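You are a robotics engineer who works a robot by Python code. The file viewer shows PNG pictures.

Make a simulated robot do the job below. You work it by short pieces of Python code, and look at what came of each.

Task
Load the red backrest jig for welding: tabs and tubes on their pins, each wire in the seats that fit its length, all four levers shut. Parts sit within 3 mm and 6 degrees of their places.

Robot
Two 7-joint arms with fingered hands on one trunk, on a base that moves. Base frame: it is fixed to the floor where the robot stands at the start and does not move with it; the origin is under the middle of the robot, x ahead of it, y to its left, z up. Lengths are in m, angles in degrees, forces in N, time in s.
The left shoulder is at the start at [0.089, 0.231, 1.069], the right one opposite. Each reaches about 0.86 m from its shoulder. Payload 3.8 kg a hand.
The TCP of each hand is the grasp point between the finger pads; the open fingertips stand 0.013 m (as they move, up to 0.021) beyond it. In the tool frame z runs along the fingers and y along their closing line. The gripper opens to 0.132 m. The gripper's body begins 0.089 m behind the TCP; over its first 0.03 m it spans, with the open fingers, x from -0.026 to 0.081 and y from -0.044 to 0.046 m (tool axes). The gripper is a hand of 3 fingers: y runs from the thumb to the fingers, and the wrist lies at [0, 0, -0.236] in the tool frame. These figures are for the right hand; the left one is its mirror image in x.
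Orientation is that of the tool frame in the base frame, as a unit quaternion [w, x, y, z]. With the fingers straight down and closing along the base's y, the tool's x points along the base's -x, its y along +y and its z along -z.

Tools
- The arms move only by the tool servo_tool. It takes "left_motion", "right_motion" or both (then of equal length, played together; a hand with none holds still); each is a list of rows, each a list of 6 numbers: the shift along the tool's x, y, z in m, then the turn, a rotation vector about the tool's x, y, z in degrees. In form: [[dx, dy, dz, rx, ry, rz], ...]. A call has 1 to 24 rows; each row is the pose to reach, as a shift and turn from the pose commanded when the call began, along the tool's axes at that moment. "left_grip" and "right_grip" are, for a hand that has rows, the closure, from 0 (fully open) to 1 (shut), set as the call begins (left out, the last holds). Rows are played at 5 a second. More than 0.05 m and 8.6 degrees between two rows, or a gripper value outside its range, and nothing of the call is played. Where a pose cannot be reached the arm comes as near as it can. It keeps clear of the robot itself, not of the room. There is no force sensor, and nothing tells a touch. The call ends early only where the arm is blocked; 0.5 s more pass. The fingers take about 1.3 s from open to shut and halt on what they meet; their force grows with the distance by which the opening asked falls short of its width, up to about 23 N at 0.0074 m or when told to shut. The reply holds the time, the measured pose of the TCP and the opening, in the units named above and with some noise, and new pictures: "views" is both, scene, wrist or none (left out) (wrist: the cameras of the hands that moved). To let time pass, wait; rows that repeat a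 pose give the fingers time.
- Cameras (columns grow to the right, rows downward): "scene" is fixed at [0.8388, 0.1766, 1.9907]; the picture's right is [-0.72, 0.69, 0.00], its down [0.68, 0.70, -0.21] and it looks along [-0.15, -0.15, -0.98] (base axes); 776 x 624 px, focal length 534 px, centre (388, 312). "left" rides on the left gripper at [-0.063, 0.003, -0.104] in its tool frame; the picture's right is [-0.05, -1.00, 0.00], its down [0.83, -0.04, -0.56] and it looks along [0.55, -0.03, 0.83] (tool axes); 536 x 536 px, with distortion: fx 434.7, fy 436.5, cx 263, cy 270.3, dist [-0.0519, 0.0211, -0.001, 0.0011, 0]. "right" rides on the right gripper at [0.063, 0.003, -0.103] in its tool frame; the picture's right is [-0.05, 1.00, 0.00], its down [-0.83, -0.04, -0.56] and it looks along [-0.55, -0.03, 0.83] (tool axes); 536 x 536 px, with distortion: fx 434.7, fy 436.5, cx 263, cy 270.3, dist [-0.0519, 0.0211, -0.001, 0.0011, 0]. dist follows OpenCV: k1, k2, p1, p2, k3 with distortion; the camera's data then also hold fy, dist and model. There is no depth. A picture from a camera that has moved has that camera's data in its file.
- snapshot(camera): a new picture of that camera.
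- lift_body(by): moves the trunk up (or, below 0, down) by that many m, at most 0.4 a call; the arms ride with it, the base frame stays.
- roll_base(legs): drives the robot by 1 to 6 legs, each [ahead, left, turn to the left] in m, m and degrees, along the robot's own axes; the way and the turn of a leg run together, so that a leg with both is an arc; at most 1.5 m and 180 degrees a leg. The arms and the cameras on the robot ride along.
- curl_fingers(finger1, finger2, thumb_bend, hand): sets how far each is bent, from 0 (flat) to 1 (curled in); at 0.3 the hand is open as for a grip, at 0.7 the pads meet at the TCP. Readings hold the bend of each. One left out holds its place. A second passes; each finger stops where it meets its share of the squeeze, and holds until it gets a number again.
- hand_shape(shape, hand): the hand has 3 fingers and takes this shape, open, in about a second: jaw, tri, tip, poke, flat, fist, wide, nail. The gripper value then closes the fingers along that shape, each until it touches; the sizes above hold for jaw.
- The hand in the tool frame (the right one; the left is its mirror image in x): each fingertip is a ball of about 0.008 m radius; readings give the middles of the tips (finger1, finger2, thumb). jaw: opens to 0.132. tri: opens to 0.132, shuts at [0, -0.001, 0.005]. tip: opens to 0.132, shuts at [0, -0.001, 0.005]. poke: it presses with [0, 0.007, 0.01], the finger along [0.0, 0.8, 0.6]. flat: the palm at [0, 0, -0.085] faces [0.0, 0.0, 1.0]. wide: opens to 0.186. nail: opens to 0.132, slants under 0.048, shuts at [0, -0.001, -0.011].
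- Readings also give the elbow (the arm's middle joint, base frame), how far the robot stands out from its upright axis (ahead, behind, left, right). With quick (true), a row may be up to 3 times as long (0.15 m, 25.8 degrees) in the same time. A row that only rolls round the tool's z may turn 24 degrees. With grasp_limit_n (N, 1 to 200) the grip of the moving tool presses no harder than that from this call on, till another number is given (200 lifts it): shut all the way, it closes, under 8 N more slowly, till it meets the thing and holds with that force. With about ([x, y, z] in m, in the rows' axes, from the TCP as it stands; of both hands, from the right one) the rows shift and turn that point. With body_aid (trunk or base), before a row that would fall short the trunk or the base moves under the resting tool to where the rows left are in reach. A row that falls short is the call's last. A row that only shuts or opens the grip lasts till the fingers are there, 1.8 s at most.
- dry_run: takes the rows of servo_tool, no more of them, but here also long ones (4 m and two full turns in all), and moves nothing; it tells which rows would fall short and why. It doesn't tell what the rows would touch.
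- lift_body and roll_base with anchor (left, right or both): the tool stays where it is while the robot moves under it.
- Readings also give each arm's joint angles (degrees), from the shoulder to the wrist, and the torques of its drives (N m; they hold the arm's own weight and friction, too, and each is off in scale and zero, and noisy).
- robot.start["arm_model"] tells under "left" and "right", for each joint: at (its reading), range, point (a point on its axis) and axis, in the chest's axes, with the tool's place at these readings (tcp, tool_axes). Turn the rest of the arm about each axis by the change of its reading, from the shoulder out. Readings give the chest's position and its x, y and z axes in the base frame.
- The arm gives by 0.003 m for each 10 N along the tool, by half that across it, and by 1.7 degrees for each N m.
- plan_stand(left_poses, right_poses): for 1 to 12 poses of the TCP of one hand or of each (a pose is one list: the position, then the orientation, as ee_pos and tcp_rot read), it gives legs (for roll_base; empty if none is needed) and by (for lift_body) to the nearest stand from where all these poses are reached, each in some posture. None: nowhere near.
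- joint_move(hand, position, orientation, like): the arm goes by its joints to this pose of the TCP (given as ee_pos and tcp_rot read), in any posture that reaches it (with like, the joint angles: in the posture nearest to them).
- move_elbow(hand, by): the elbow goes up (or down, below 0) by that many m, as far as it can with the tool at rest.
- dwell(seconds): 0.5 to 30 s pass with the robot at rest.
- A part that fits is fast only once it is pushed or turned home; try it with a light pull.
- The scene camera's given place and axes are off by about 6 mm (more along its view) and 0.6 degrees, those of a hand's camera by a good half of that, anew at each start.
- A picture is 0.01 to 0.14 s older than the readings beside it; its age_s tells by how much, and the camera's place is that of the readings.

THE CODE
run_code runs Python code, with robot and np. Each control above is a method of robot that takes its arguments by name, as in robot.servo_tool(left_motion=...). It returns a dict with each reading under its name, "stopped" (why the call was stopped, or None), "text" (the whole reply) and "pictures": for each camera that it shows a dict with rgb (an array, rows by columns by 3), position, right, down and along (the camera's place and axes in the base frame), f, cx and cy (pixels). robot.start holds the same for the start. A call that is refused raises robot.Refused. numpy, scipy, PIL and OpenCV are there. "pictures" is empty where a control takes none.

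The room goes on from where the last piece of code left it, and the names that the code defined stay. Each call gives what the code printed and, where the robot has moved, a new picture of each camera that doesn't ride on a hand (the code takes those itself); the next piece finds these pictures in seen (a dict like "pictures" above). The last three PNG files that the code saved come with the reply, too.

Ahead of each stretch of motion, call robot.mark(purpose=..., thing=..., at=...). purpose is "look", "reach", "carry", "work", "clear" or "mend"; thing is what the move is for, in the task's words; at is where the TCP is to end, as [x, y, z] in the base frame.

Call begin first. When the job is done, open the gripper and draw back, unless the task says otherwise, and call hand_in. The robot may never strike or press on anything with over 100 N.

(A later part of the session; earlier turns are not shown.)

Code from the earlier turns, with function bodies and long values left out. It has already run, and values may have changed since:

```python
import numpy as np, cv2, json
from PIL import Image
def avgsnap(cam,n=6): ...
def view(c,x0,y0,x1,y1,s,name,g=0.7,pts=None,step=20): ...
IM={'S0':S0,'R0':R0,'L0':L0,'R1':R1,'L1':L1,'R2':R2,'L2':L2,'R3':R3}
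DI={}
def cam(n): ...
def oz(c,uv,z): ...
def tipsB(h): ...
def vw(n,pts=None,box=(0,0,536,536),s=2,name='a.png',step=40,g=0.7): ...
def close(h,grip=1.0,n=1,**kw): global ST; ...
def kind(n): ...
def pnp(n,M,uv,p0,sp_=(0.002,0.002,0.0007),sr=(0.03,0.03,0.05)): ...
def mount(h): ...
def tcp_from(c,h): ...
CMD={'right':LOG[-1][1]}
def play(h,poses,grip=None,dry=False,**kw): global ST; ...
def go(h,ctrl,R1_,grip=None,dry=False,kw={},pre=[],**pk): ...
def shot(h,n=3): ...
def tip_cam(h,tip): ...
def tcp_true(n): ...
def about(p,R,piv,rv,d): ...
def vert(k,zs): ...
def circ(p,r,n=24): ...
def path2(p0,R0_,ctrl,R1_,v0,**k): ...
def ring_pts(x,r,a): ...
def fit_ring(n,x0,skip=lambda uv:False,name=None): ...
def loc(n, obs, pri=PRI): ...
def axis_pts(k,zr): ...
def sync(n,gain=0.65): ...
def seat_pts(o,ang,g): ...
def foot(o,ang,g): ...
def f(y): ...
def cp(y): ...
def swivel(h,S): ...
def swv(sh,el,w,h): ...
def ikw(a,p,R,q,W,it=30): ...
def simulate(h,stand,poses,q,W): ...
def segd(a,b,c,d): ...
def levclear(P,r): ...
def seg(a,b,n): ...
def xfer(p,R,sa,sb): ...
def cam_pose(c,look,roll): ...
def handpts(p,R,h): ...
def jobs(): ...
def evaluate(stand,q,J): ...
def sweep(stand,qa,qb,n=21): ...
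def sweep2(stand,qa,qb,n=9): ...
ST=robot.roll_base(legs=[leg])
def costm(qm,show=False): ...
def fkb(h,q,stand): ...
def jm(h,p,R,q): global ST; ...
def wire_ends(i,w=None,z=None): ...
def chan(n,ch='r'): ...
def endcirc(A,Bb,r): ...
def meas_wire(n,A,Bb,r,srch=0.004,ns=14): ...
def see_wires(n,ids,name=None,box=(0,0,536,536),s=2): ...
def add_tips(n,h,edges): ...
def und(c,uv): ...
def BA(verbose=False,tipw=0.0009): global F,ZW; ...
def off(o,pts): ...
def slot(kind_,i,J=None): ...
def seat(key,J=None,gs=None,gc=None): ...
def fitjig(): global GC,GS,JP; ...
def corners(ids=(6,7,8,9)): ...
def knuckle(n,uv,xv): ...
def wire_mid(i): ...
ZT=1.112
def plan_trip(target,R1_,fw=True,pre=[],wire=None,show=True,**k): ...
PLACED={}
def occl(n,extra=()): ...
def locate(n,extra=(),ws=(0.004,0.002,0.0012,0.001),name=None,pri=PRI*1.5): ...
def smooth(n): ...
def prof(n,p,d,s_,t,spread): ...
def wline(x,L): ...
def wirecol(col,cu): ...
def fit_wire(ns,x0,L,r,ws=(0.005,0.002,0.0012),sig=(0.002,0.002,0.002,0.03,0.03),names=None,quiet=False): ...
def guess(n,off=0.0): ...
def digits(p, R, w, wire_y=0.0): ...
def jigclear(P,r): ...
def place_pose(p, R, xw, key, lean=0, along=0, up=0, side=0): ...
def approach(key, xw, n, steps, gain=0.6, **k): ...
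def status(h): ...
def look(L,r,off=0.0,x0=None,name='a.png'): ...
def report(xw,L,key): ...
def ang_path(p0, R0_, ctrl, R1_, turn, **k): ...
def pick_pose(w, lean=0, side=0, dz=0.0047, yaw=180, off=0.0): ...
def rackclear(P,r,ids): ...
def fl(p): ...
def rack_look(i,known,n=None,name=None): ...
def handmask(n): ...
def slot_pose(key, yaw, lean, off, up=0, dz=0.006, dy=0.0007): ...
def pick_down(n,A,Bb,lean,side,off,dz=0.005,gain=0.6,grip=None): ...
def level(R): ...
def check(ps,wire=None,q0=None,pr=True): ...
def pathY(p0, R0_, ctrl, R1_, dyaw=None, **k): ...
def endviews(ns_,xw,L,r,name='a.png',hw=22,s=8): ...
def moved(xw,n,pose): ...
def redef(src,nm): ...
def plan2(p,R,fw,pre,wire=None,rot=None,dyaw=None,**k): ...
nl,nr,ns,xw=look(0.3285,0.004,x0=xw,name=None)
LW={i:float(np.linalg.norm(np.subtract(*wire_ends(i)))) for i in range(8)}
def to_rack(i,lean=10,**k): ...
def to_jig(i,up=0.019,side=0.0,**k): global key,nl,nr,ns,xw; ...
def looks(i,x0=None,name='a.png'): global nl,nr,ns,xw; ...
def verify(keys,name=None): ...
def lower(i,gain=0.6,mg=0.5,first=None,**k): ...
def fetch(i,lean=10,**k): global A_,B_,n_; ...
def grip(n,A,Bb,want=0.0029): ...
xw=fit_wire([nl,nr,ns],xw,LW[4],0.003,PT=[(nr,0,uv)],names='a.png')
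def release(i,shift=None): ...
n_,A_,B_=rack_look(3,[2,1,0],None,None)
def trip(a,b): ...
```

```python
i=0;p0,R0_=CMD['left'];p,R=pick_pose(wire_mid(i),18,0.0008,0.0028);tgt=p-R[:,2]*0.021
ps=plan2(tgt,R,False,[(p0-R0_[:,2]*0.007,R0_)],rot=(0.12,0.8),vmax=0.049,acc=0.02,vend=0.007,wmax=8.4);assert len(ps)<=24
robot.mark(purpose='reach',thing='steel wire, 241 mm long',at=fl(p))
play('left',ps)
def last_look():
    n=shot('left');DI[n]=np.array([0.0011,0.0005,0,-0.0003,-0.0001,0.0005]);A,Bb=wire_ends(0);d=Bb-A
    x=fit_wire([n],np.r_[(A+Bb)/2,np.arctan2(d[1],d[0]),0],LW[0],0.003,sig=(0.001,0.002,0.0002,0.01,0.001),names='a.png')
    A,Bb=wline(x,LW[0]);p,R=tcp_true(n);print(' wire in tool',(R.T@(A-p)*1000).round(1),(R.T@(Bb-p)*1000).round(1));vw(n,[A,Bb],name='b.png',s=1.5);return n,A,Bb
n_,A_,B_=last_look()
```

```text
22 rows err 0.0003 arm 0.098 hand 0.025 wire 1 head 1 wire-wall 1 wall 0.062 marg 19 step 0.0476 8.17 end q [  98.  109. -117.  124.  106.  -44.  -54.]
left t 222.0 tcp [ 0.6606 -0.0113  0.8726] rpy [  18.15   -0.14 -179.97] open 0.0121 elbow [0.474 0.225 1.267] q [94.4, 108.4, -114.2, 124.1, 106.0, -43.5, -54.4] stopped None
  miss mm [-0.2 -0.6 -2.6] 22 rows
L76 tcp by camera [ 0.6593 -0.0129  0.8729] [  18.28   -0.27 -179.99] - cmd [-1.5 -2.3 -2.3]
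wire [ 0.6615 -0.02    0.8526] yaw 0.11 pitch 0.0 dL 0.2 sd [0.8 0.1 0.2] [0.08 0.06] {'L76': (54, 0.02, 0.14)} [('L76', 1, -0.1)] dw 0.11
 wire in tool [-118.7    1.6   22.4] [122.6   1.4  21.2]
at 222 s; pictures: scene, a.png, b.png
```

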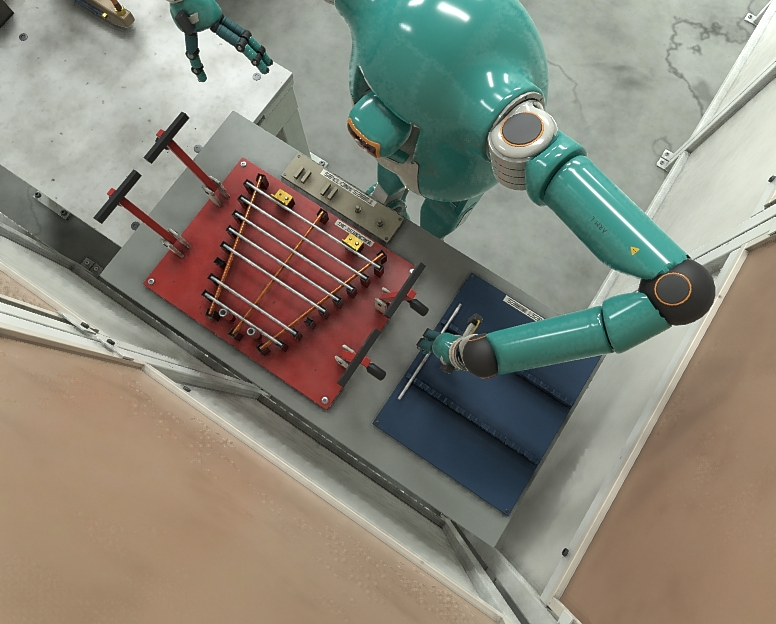

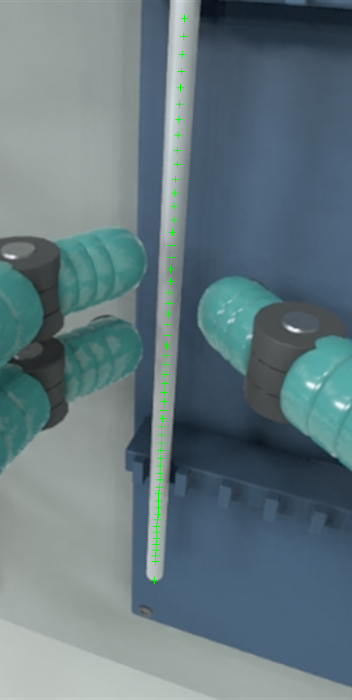

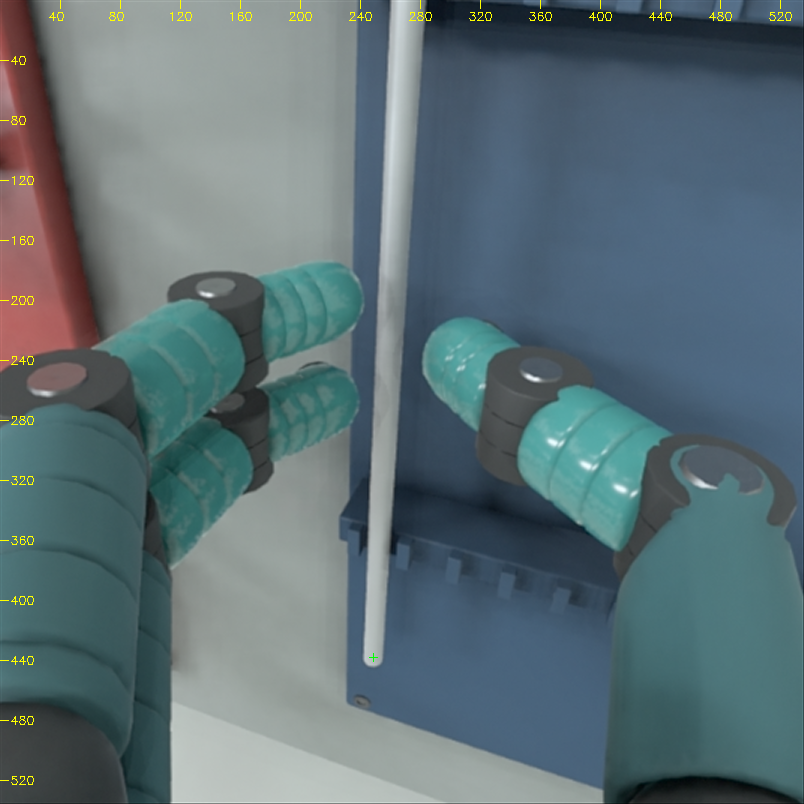

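```python
pick_down(n_,A_,B_,18,0.0009,0.0,dz=0.0026,gain=0.55)
n_,A_,B_=last_look()
```

```text
lag [-1.2 -1.1 -2.3] move [  1.8  -6.6 -17.8] [ 0.26 -0.21  0.12]
left t 223.0 tcp [ 0.6607 -0.0176  0.8541] rpy [  18.15   -0.14 -179.97] open 0.0121 elbow [0.492 0.219 1.262] q [92.3, 105.2, -114.9, 123.3, 104.1, -39.9, -52.5] stopped None
  miss mm [-0.8  0.7 -0.9] 4 rows
L77 tcp by camera [ 0.661  -0.0197  0.8527] [ 18.25  -0.21 179.94] - cmd [-0.6 -1.3 -2.4]
wire [ 0.6582 -0.0191  0.8525] yaw 0.01 pitch -0.01 dL -0.3 sd [1.  0.1 0.2] [0.07 0.06] {'L77': (49, -0.0, 0.15)} [('L77', 1, 0.2)] dw -0.04
 wire in tool [-123.8    0.6    0.7] [117.5   0.4  -0.2]
at 223 s; pictures: scene, a.png, b.png
```

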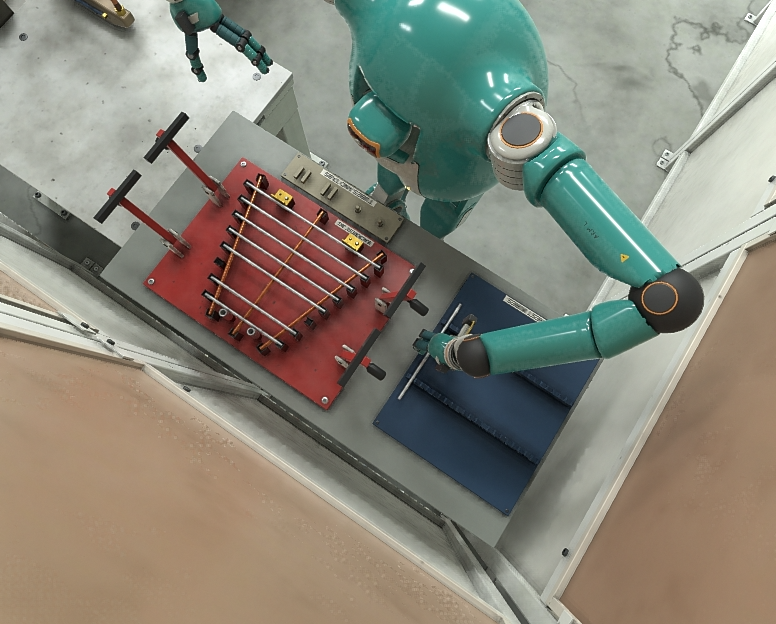

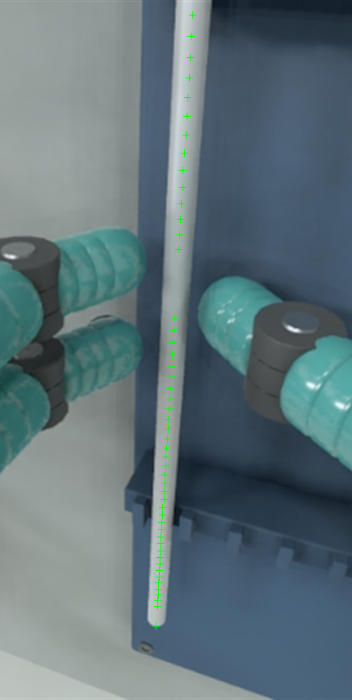

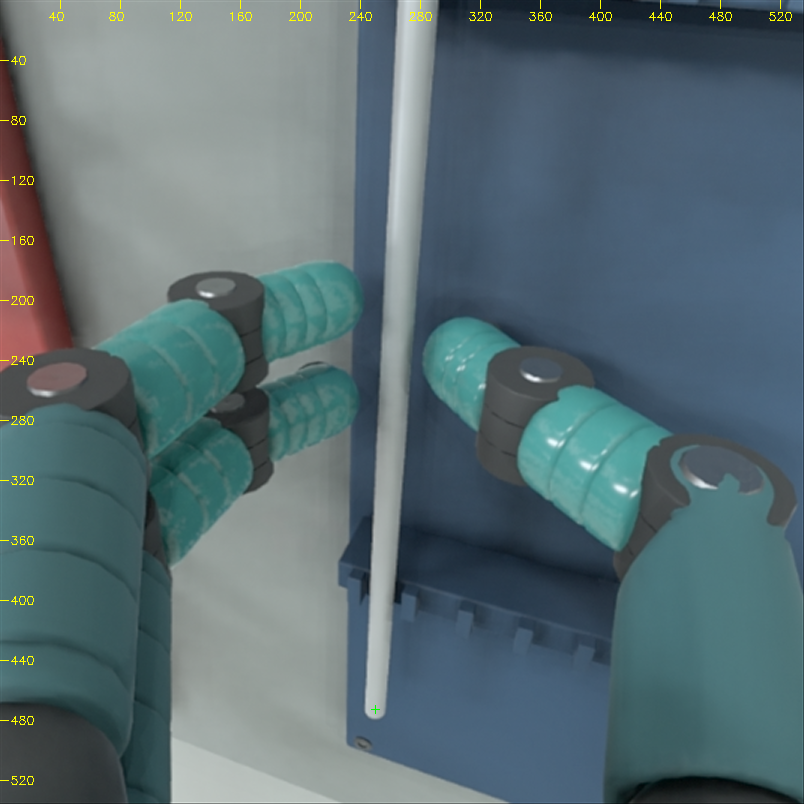

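```python
grip(n_,A_,B_,0.001)
to_jig(0,up=0.021,side=0.001,rot=(0.3,0.87))
```

```text
left t 224.4 tcp [ 0.6625 -0.0189  0.8541] rpy [  18.15   -0.14 -179.97] open 0.0008 elbow [0.492 0.219 1.262] q [92.3, 105.1, -114.9, 123.1, 104.3, -39.9, -52.7] stopped None
  miss mm [ 1.  -0.8 -1.6] 3 rows
[[-0.0126, 0.0096, 0.0047], [0.0119, 0.0083, 0.0053], [0.0002, -0.0096, 0.0041]] 0.0008
23 rows err 0.0002 arm 0.085 hand 0.024 wire 0.05 head 0.18 wire-wall 0.308 wall 0.063 marg 19 step 0.0484 8.31 end q [106.  33. -99.  74. 114. -72.  71.]
left t 229.4 tcp [ 0.7541 -0.3825  0.8988] rpy [ -7.02  -0.05 -90.05] open 0.0006 elbow [ 0.669 -0.124  1.237] q [107.7, 32.8, -102.7, 73.1, 116.6, -69.9, 69.4] stopped None
  miss mm [-1.6  0.3 -1.8] 23 rows
[[-0.0126, 0.0096, 0.0047], [0.0119, 0.0083, 0.0053], [0.0002, -0.0096, 0.0041]]
L78 tcp by camera [ 0.7541 -0.3819  0.8971] [ -6.99  -0.09 -89.88] - cmd [-1.6  0.9 -3.5]
L79 tcp by camera [ 0.7541 -0.3819  0.8971] [ -6.99  -0.09 -89.88] - cmd [-1.6  0.9 -3.5]
locate L79 34 edges rms 0.17 d [ 1.2  1.   0.4 -0.5  0.6  0.1] sd [0.5 0.5 0.6 1.8 1.8 1.6] bias 0.11
locate R64 93 edges rms 0.23 d [-2.1 -0.3 -1.8  0.4  1.3  0.3] sd [0.6 0.6 0.5 1.2 1.2 1.1] bias 0.15
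wire [ 0.754  -0.3825  0.8961] yaw 90.18 pitch 0.17 dL 0.2 sd [0.3 0.8 2.1] [0.16 1.  ] {'L79': (41, 0.05, 0.13), 'R64': (5, 0.45, 0.42), 'S46': (8, -0.48, 0.2)} [('L79', 1, 0.3), ('R64', 0, -0.1), ('R64', 1, -0.8), ('S46', 1, -0.7)] dw 0.08
in tool [-122.3    1.5    1.8] [119.    1.2   0.8]
('s', 5) along 0.2 side [1.2, 1.8] up [18.2, 18.9] mm; end gap 3.1
at 229 s; pictures: scene, a.png, b.png
```

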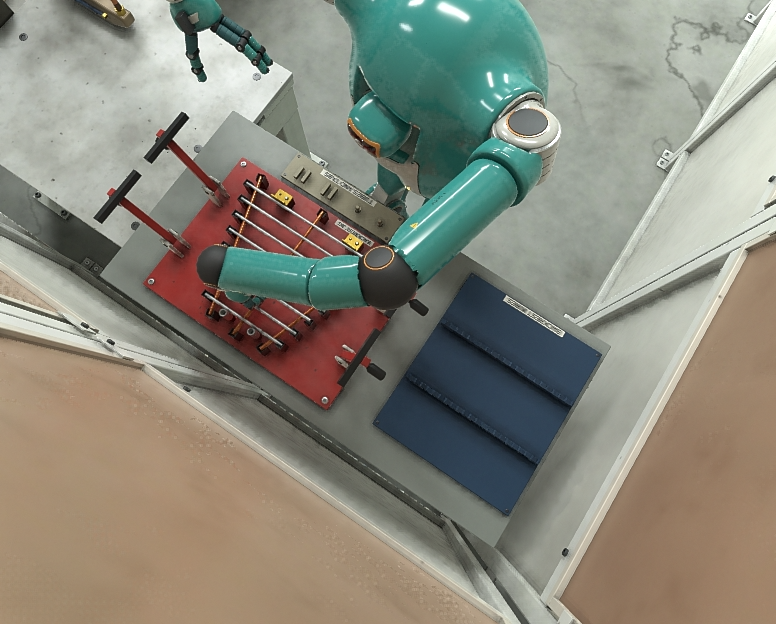

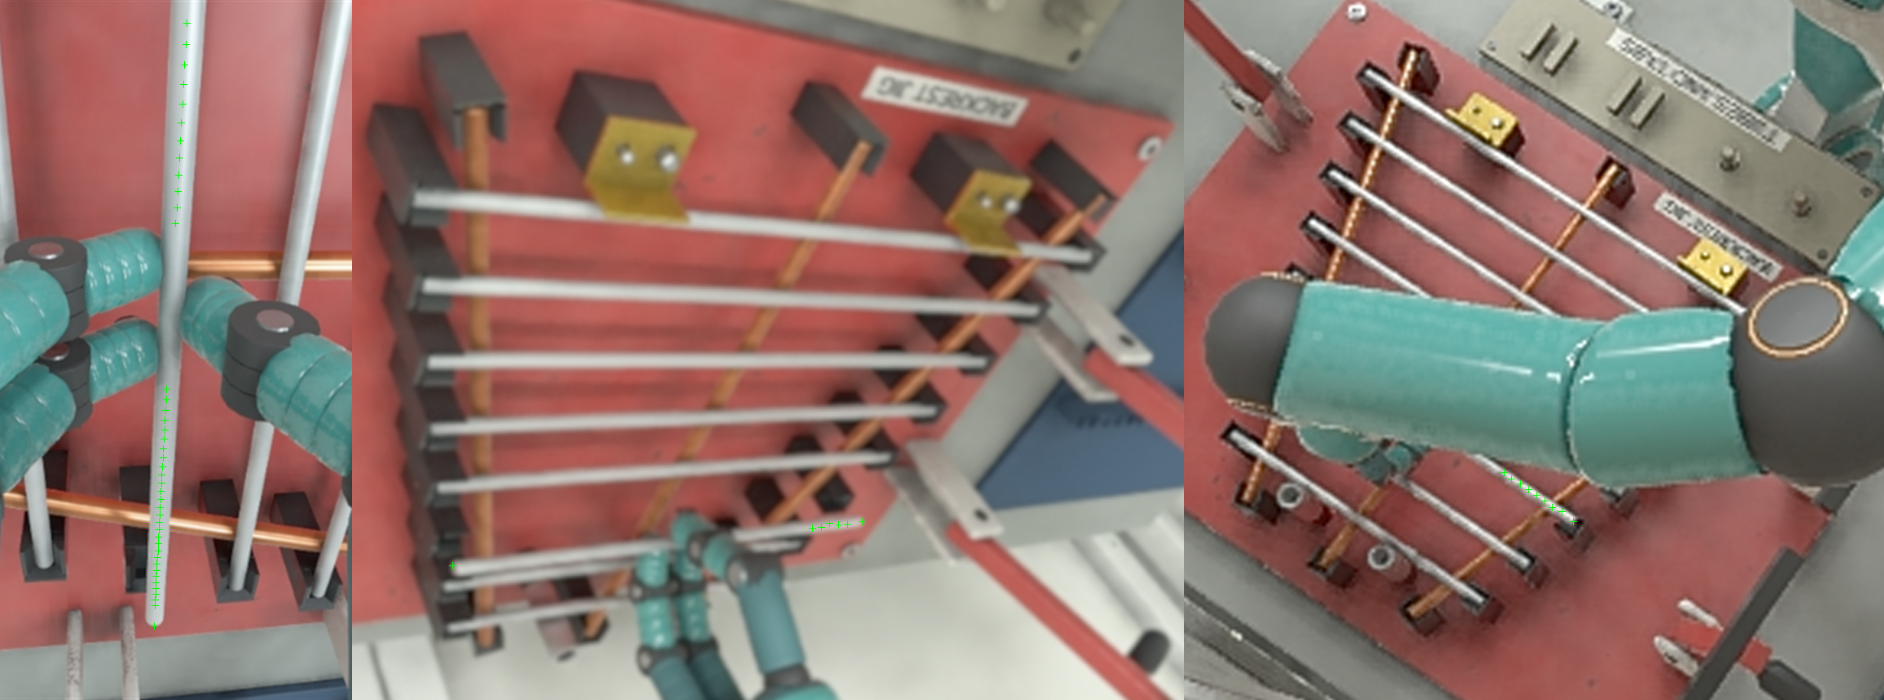

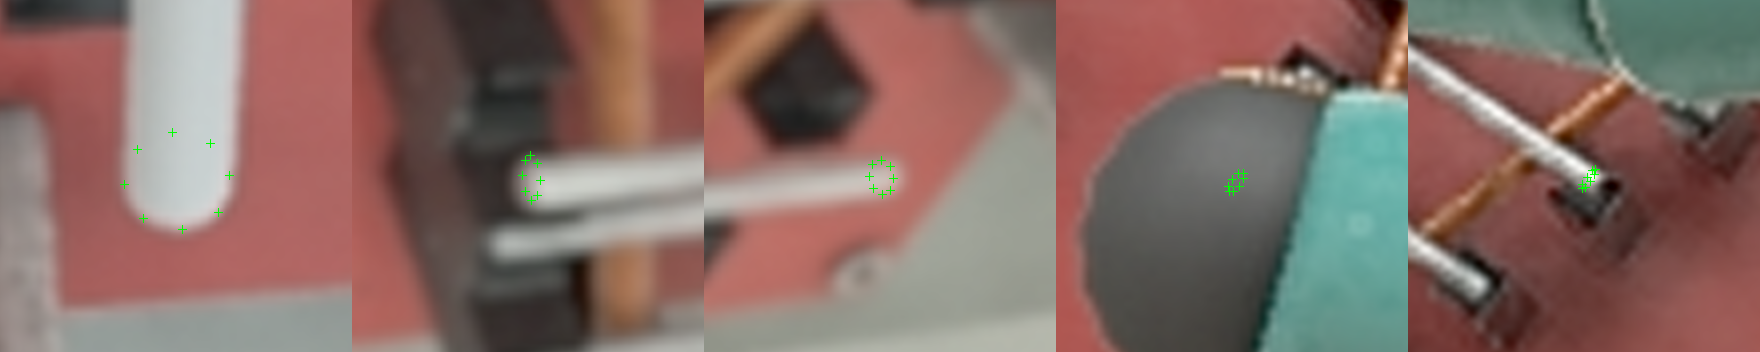

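```python
xw[4]=0.0;xw[2]+=0.0003
lower(0)
```

```text
lag [-2.9  1.9 -3.1] [-0.06  0.02  0.13] move [  1.5  -0.2 -18.9] [-0.   -0.   -0.15]
up 0.007 [(9.9, ('c', 1)), (4.4, ('c', 1)), (1.0, ('c', 1)), (0.5, ('c', 1))]
left t 230.4 tcp [ 0.7558 -0.3825  0.8868] rpy [ -7.02  -0.05 -90.05] open 0.0007 elbow [ 0.671 -0.127  1.228] q [106.6, 32.3, -102.9, 72.5, 115.9, -69.2, 69.2] stopped None
  miss mm [ 1.5 -1.3  1.1] 4 rows
[[-0.0126, 0.0096, 0.0047], [0.0119, 0.0083, 0.0053], [0.0002, -0.0096, 0.0041]]
L80 tcp by camera [ 0.7556 -0.3817  0.8871] [ -6.95  -0.17 -89.94] - cmd [ 1.3 -0.6  1.5]
locate L80 36 edges rms 0.16 d [ 1.3  0.9  1.  -0.2  0.2 -0.4] sd [0.4 0.5 0.6 1.8 1.8 1.5] bias -0.0
locate R65 92 edges rms 0.3 d [-2.1 -0.2 -1.9  0.4  1.4  0.2] sd [0.6 0.6 0.5 1.3 1.2 1.1] bias 0.13
wire [ 0.7554 -0.3816  0.8861] yaw 90.19 pitch -0.37 dL 0.3 sd [0.1 0.7 0.3] [0.07 0.21] {'L80': (42, 0.05, 0.14), 'R65': (25, 0.08, 0.21), 'S47': (8, -0.59, 0.26)} [('L80', 1, 0.1), ('R65', 0, -0.1), ('R65', 1, -0.7), ('S47', 1, -0.6)] dw 0.12
in tool [-121.8    1.5    0.2] [119.5   1.2   1.2]
('s', 5) along 1.2 side [-0.3, 0.4] up [9.4, 7.8] mm; end gap 3.1
at 230 s; pictures: scene, a.png, b.png
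```

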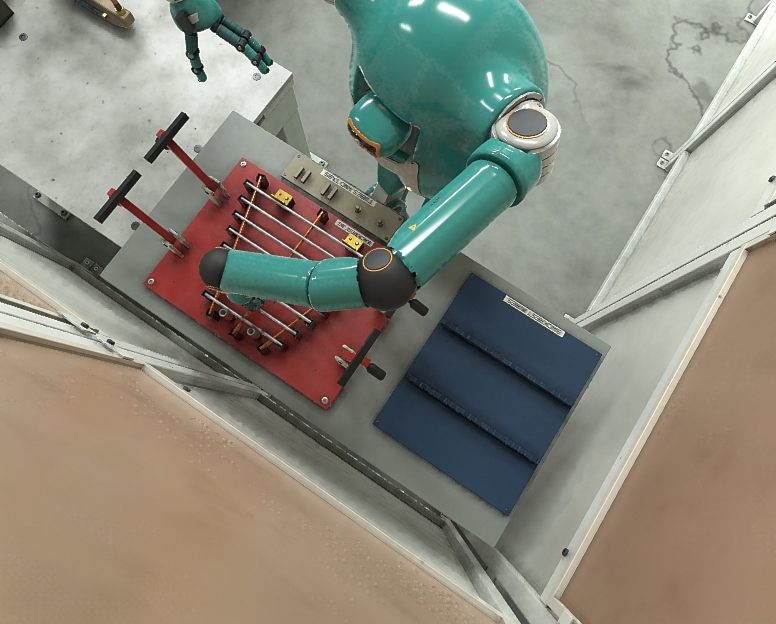

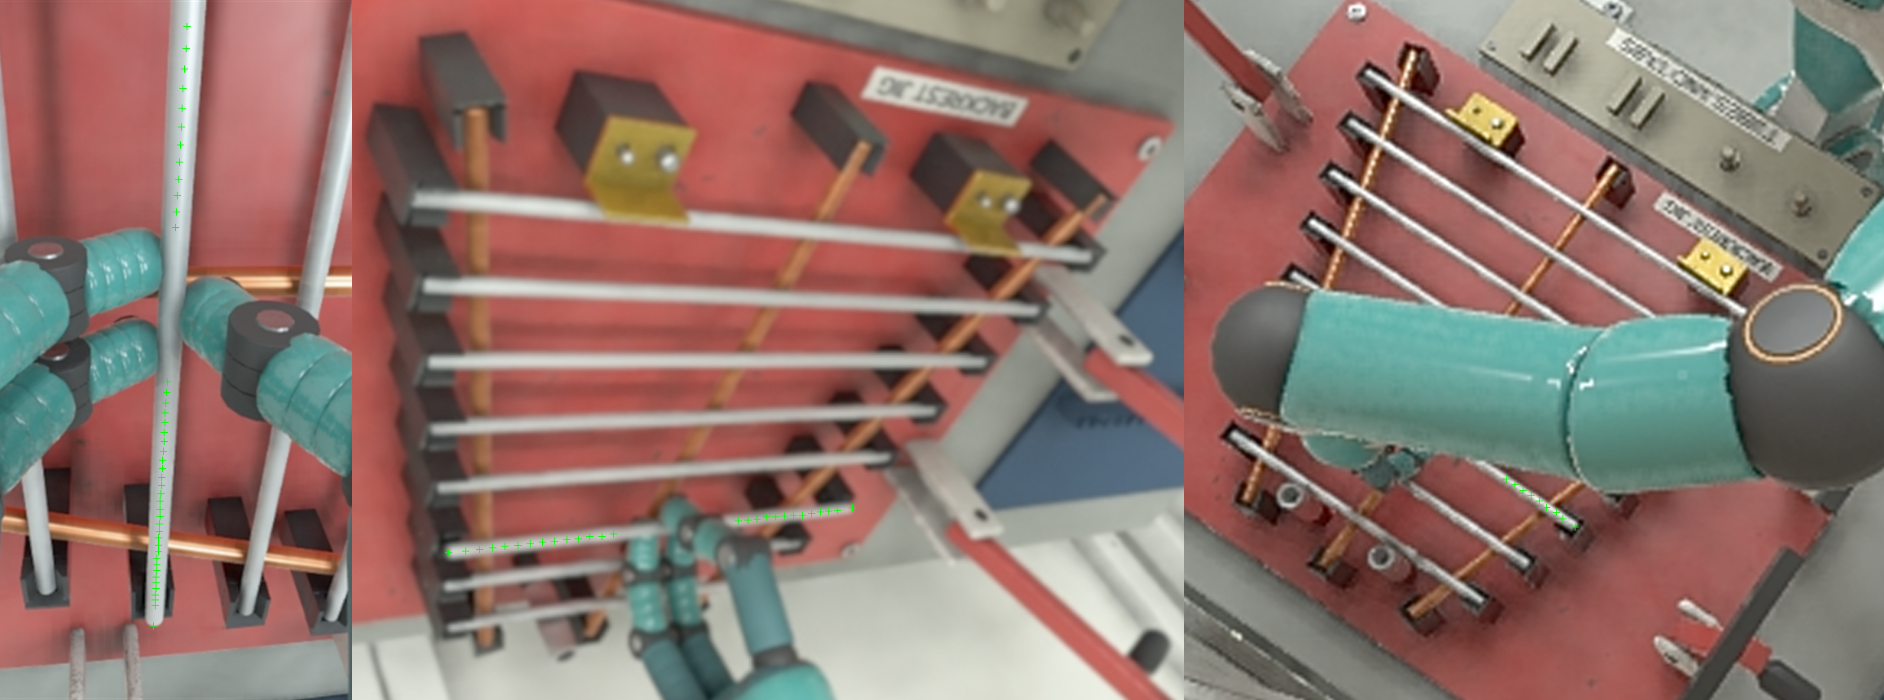

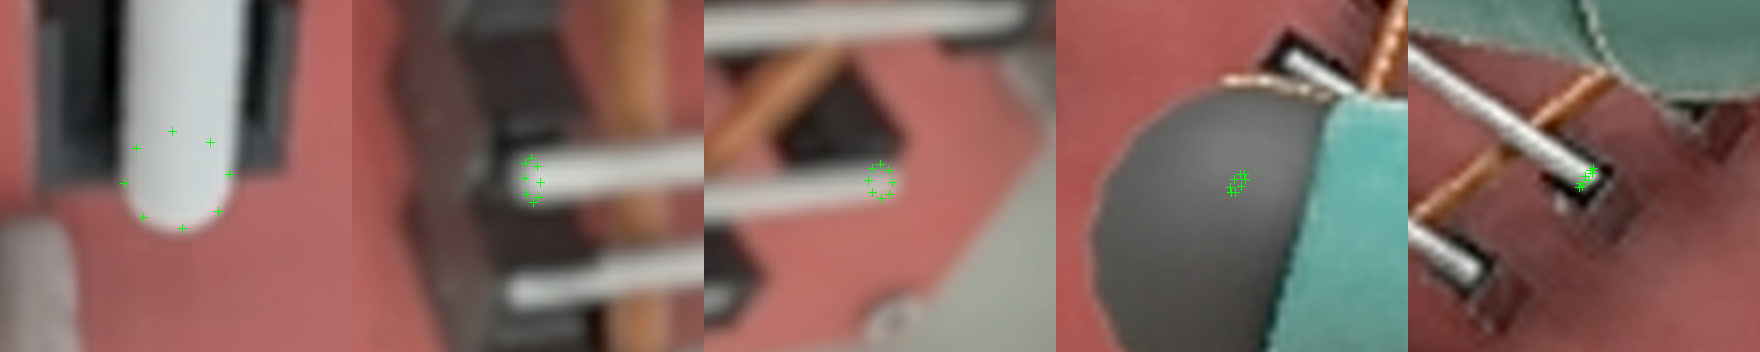

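```python
release(0,[0,-0.0005,-0.0008])
vw(nr,name='c.png')
```

```text
left t 231.9 tcp [ 0.7563 -0.3815  0.8867] rpy [ -7.02  -0.05 -90.05] open 0.0134 elbow [ 0.671 -0.127  1.228] q [106.5, 32.3, -102.9, 72.5, 115.8, -69.1, 69.2] stopped None
  miss mm [2.  0.1 1.8] 3 rows
[[-0.0116, 0.0139, 0.0049], [0.012, 0.0139, 0.0052], [-0.0002, -0.016, 0.0033]]
L81 tcp by camera [ 0.756  -0.382   0.8861] [ -6.99  -0.13 -90.02] - cmd [ 1.7 -0.4  1.2]
locate L81 39 edges rms 0.24 d [ 1.9  1.4  1.2  0.   0.2 -1.2] sd [0.4 0.4 0.6 1.8 1.7 1.5] bias -0.03
locate R66 88 edges rms 0.31 d [-2.1 -0.3 -1.9  0.3  1.3  0.2] sd [0.6 0.7 0.5 1.3 1.2 1.2] bias 0.15
wire [ 0.7559 -0.3823  0.8784] yaw 90.04 pitch -0.17 dL 0.2 sd [0.1 0.6 0.3] [0.07 0.22] {'L81': (53, 0.05, 0.17), 'R66': (25, 0.0, 0.25), 'S48': (8, -0.46, 0.06)} [('L81', 1, 0.1), ('R66', 0, -0.1), ('R66', 1, -0.2), ('S48', 1, -0.4)] dw -0.04
in tool [-122.6    2.8    7.3] [118.7   2.8   7.5]
('s', 5) along 0.5 side [-0.4, -0.4] up [1.3, 0.6] mm; end gap 3.1
at 232 s; pictures: scene, a.png, b.png, c.png
```

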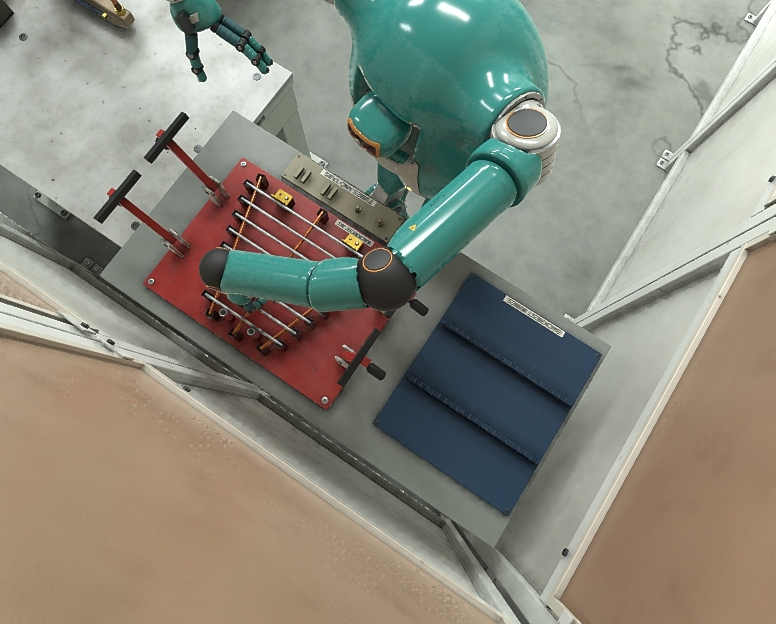

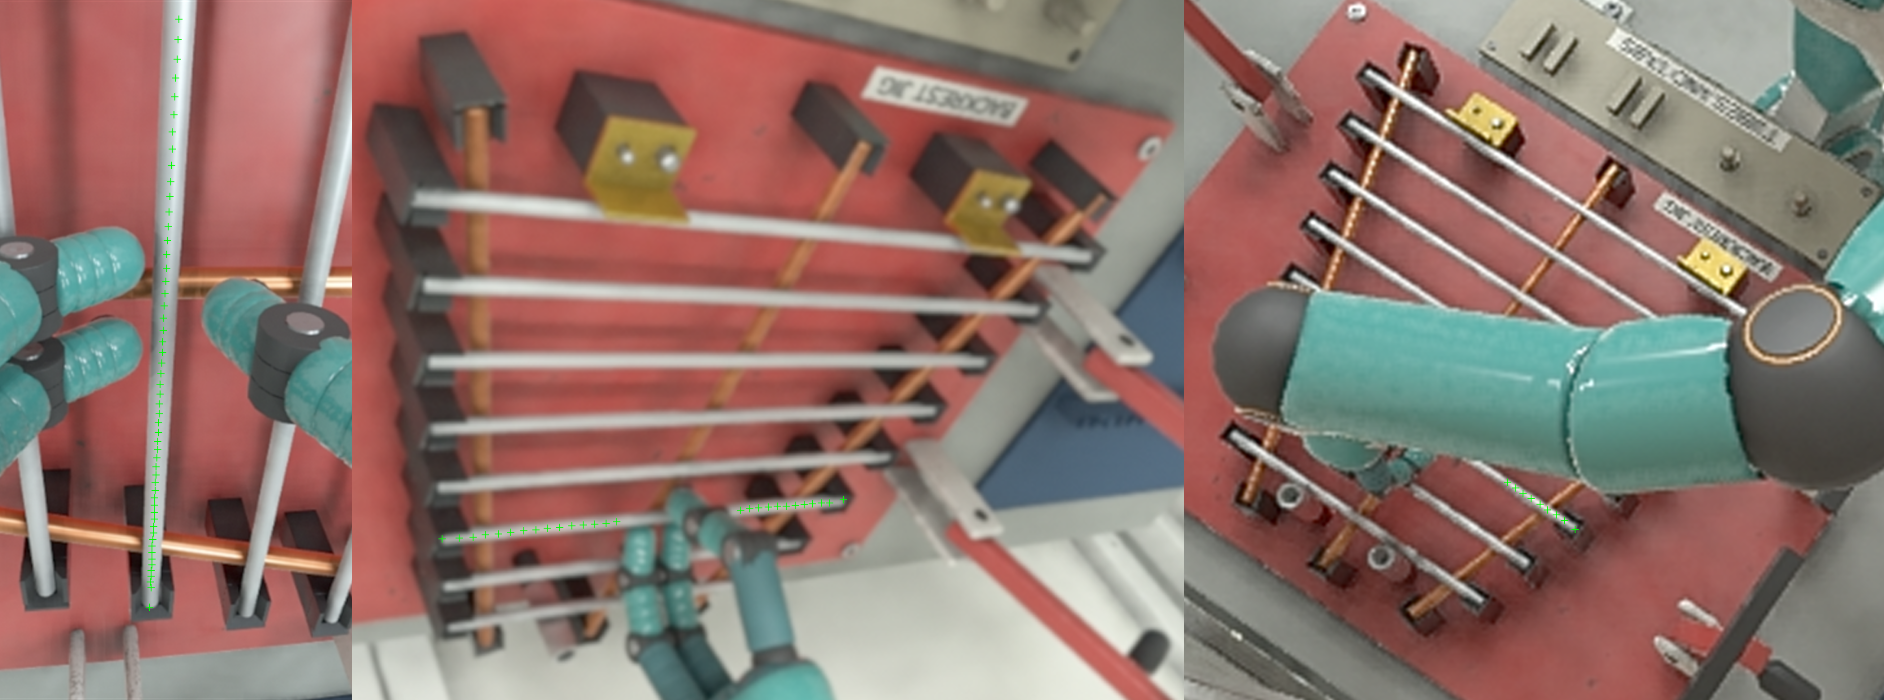

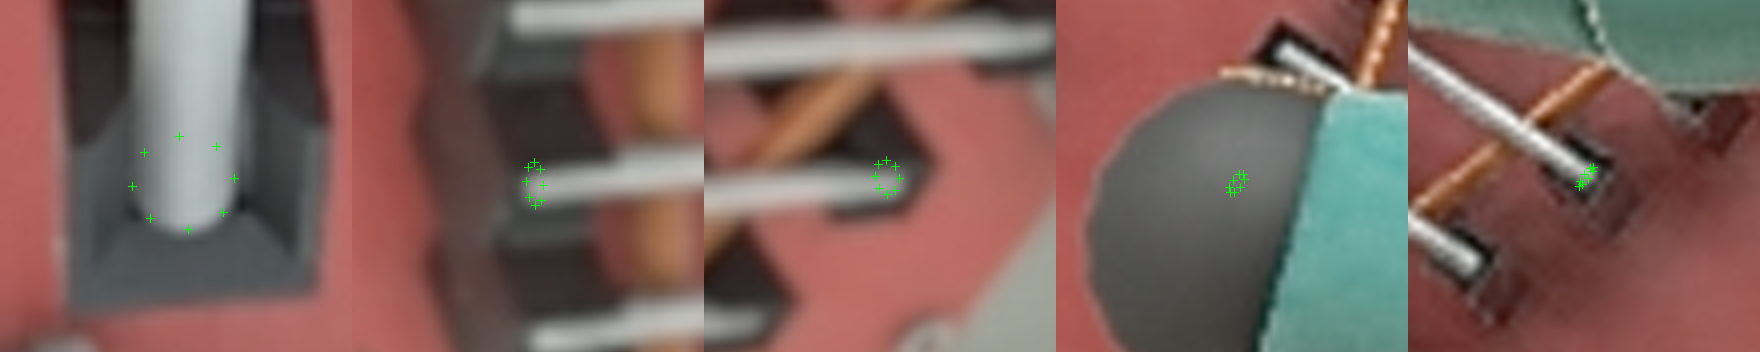

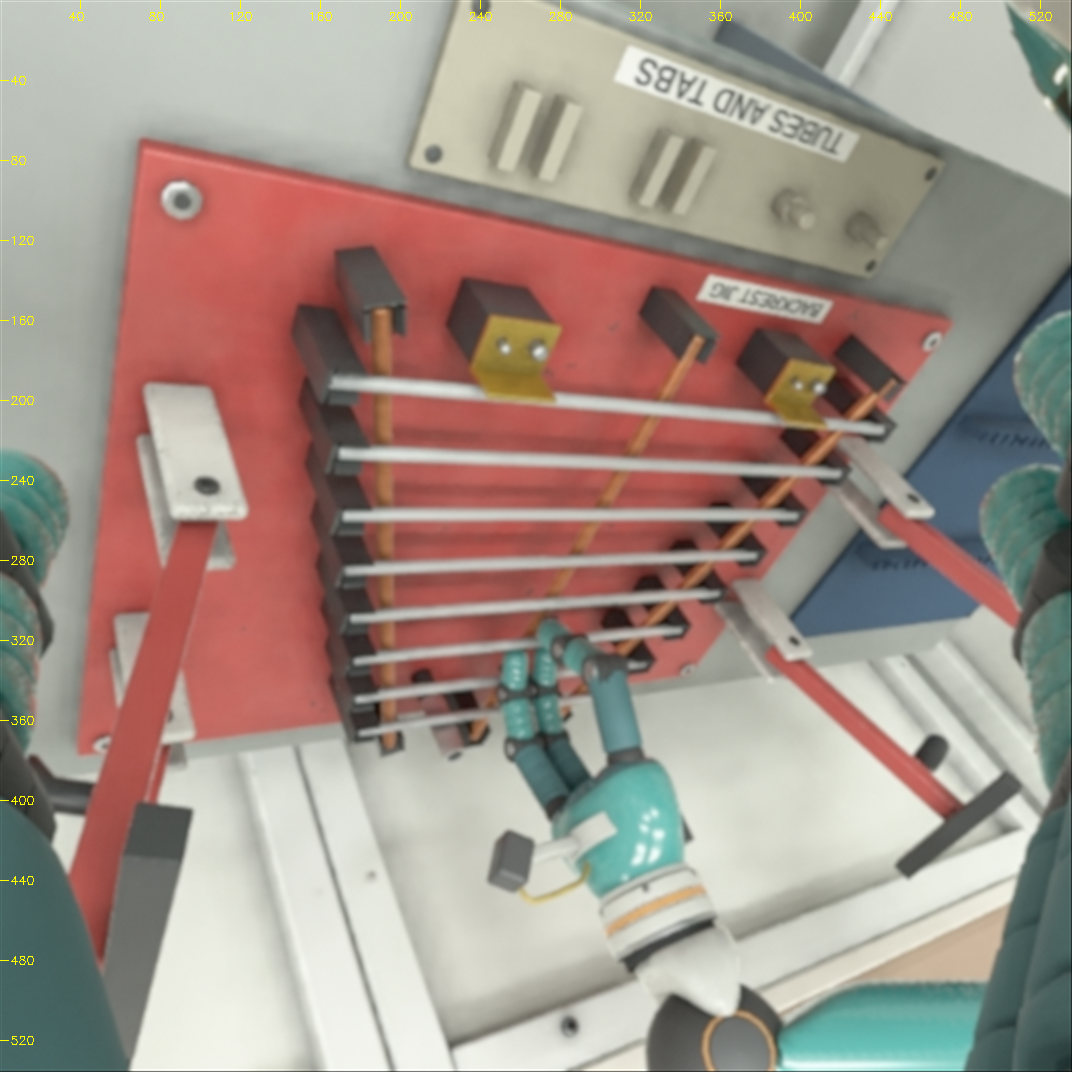

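```python
IM['R67']=avgsnap('right',8);DI['R67']=DI[nr].copy();locate('R67',list(PLACED.values()),ws=(0.0015,0.001))
a=view(cam('R67'),0,170,160,536,4,None,step=20);b=view(cam('R67'),340,170,536,536,4,None,step=20)
Image.fromarray(np.hstack([a,b])).save('a.png')
print([k for k in IM if k[0]=='S'])
a=view(cam('S43'),85,100,245,270,6,None,step=10);b=view(cam('S37'),315,240,445,410,6,None,step=10)
Image.fromarray(np.hstack([a,b])).save('b.png')
```

```text
locate R67 88 edges rms 0.36 d [-2.1 -0.3 -1.8  0.3  1.3  0.2] sd [0.6 0.7 0.5 1.3 1.2 1.2] bias 0.14
['S0', 'S1', 'S2', 'S3', 'S4', 'S5', 'S6', 'S7', 'S8', 'S9', 'S10', 'S11', 'S12', 'S13', 'S14', 'S15', 'S16', 'S17', 'S18', 'S19', 'S20', 'S21', 'S22', 'S23', 'S24', 'S25', 'S26', 'S27', 'S28', 'S29', 'S30', 'S31', 'S32', 'S33', 'S34', 'S35', 'S36', 'S37', 'S38', 'S39', 'S40', 'S41', 'S42', 'S43', 'S44', 'S45', 'S46', 'S47', 'S48']
at 232 s; pictures: a.png, b.png
```

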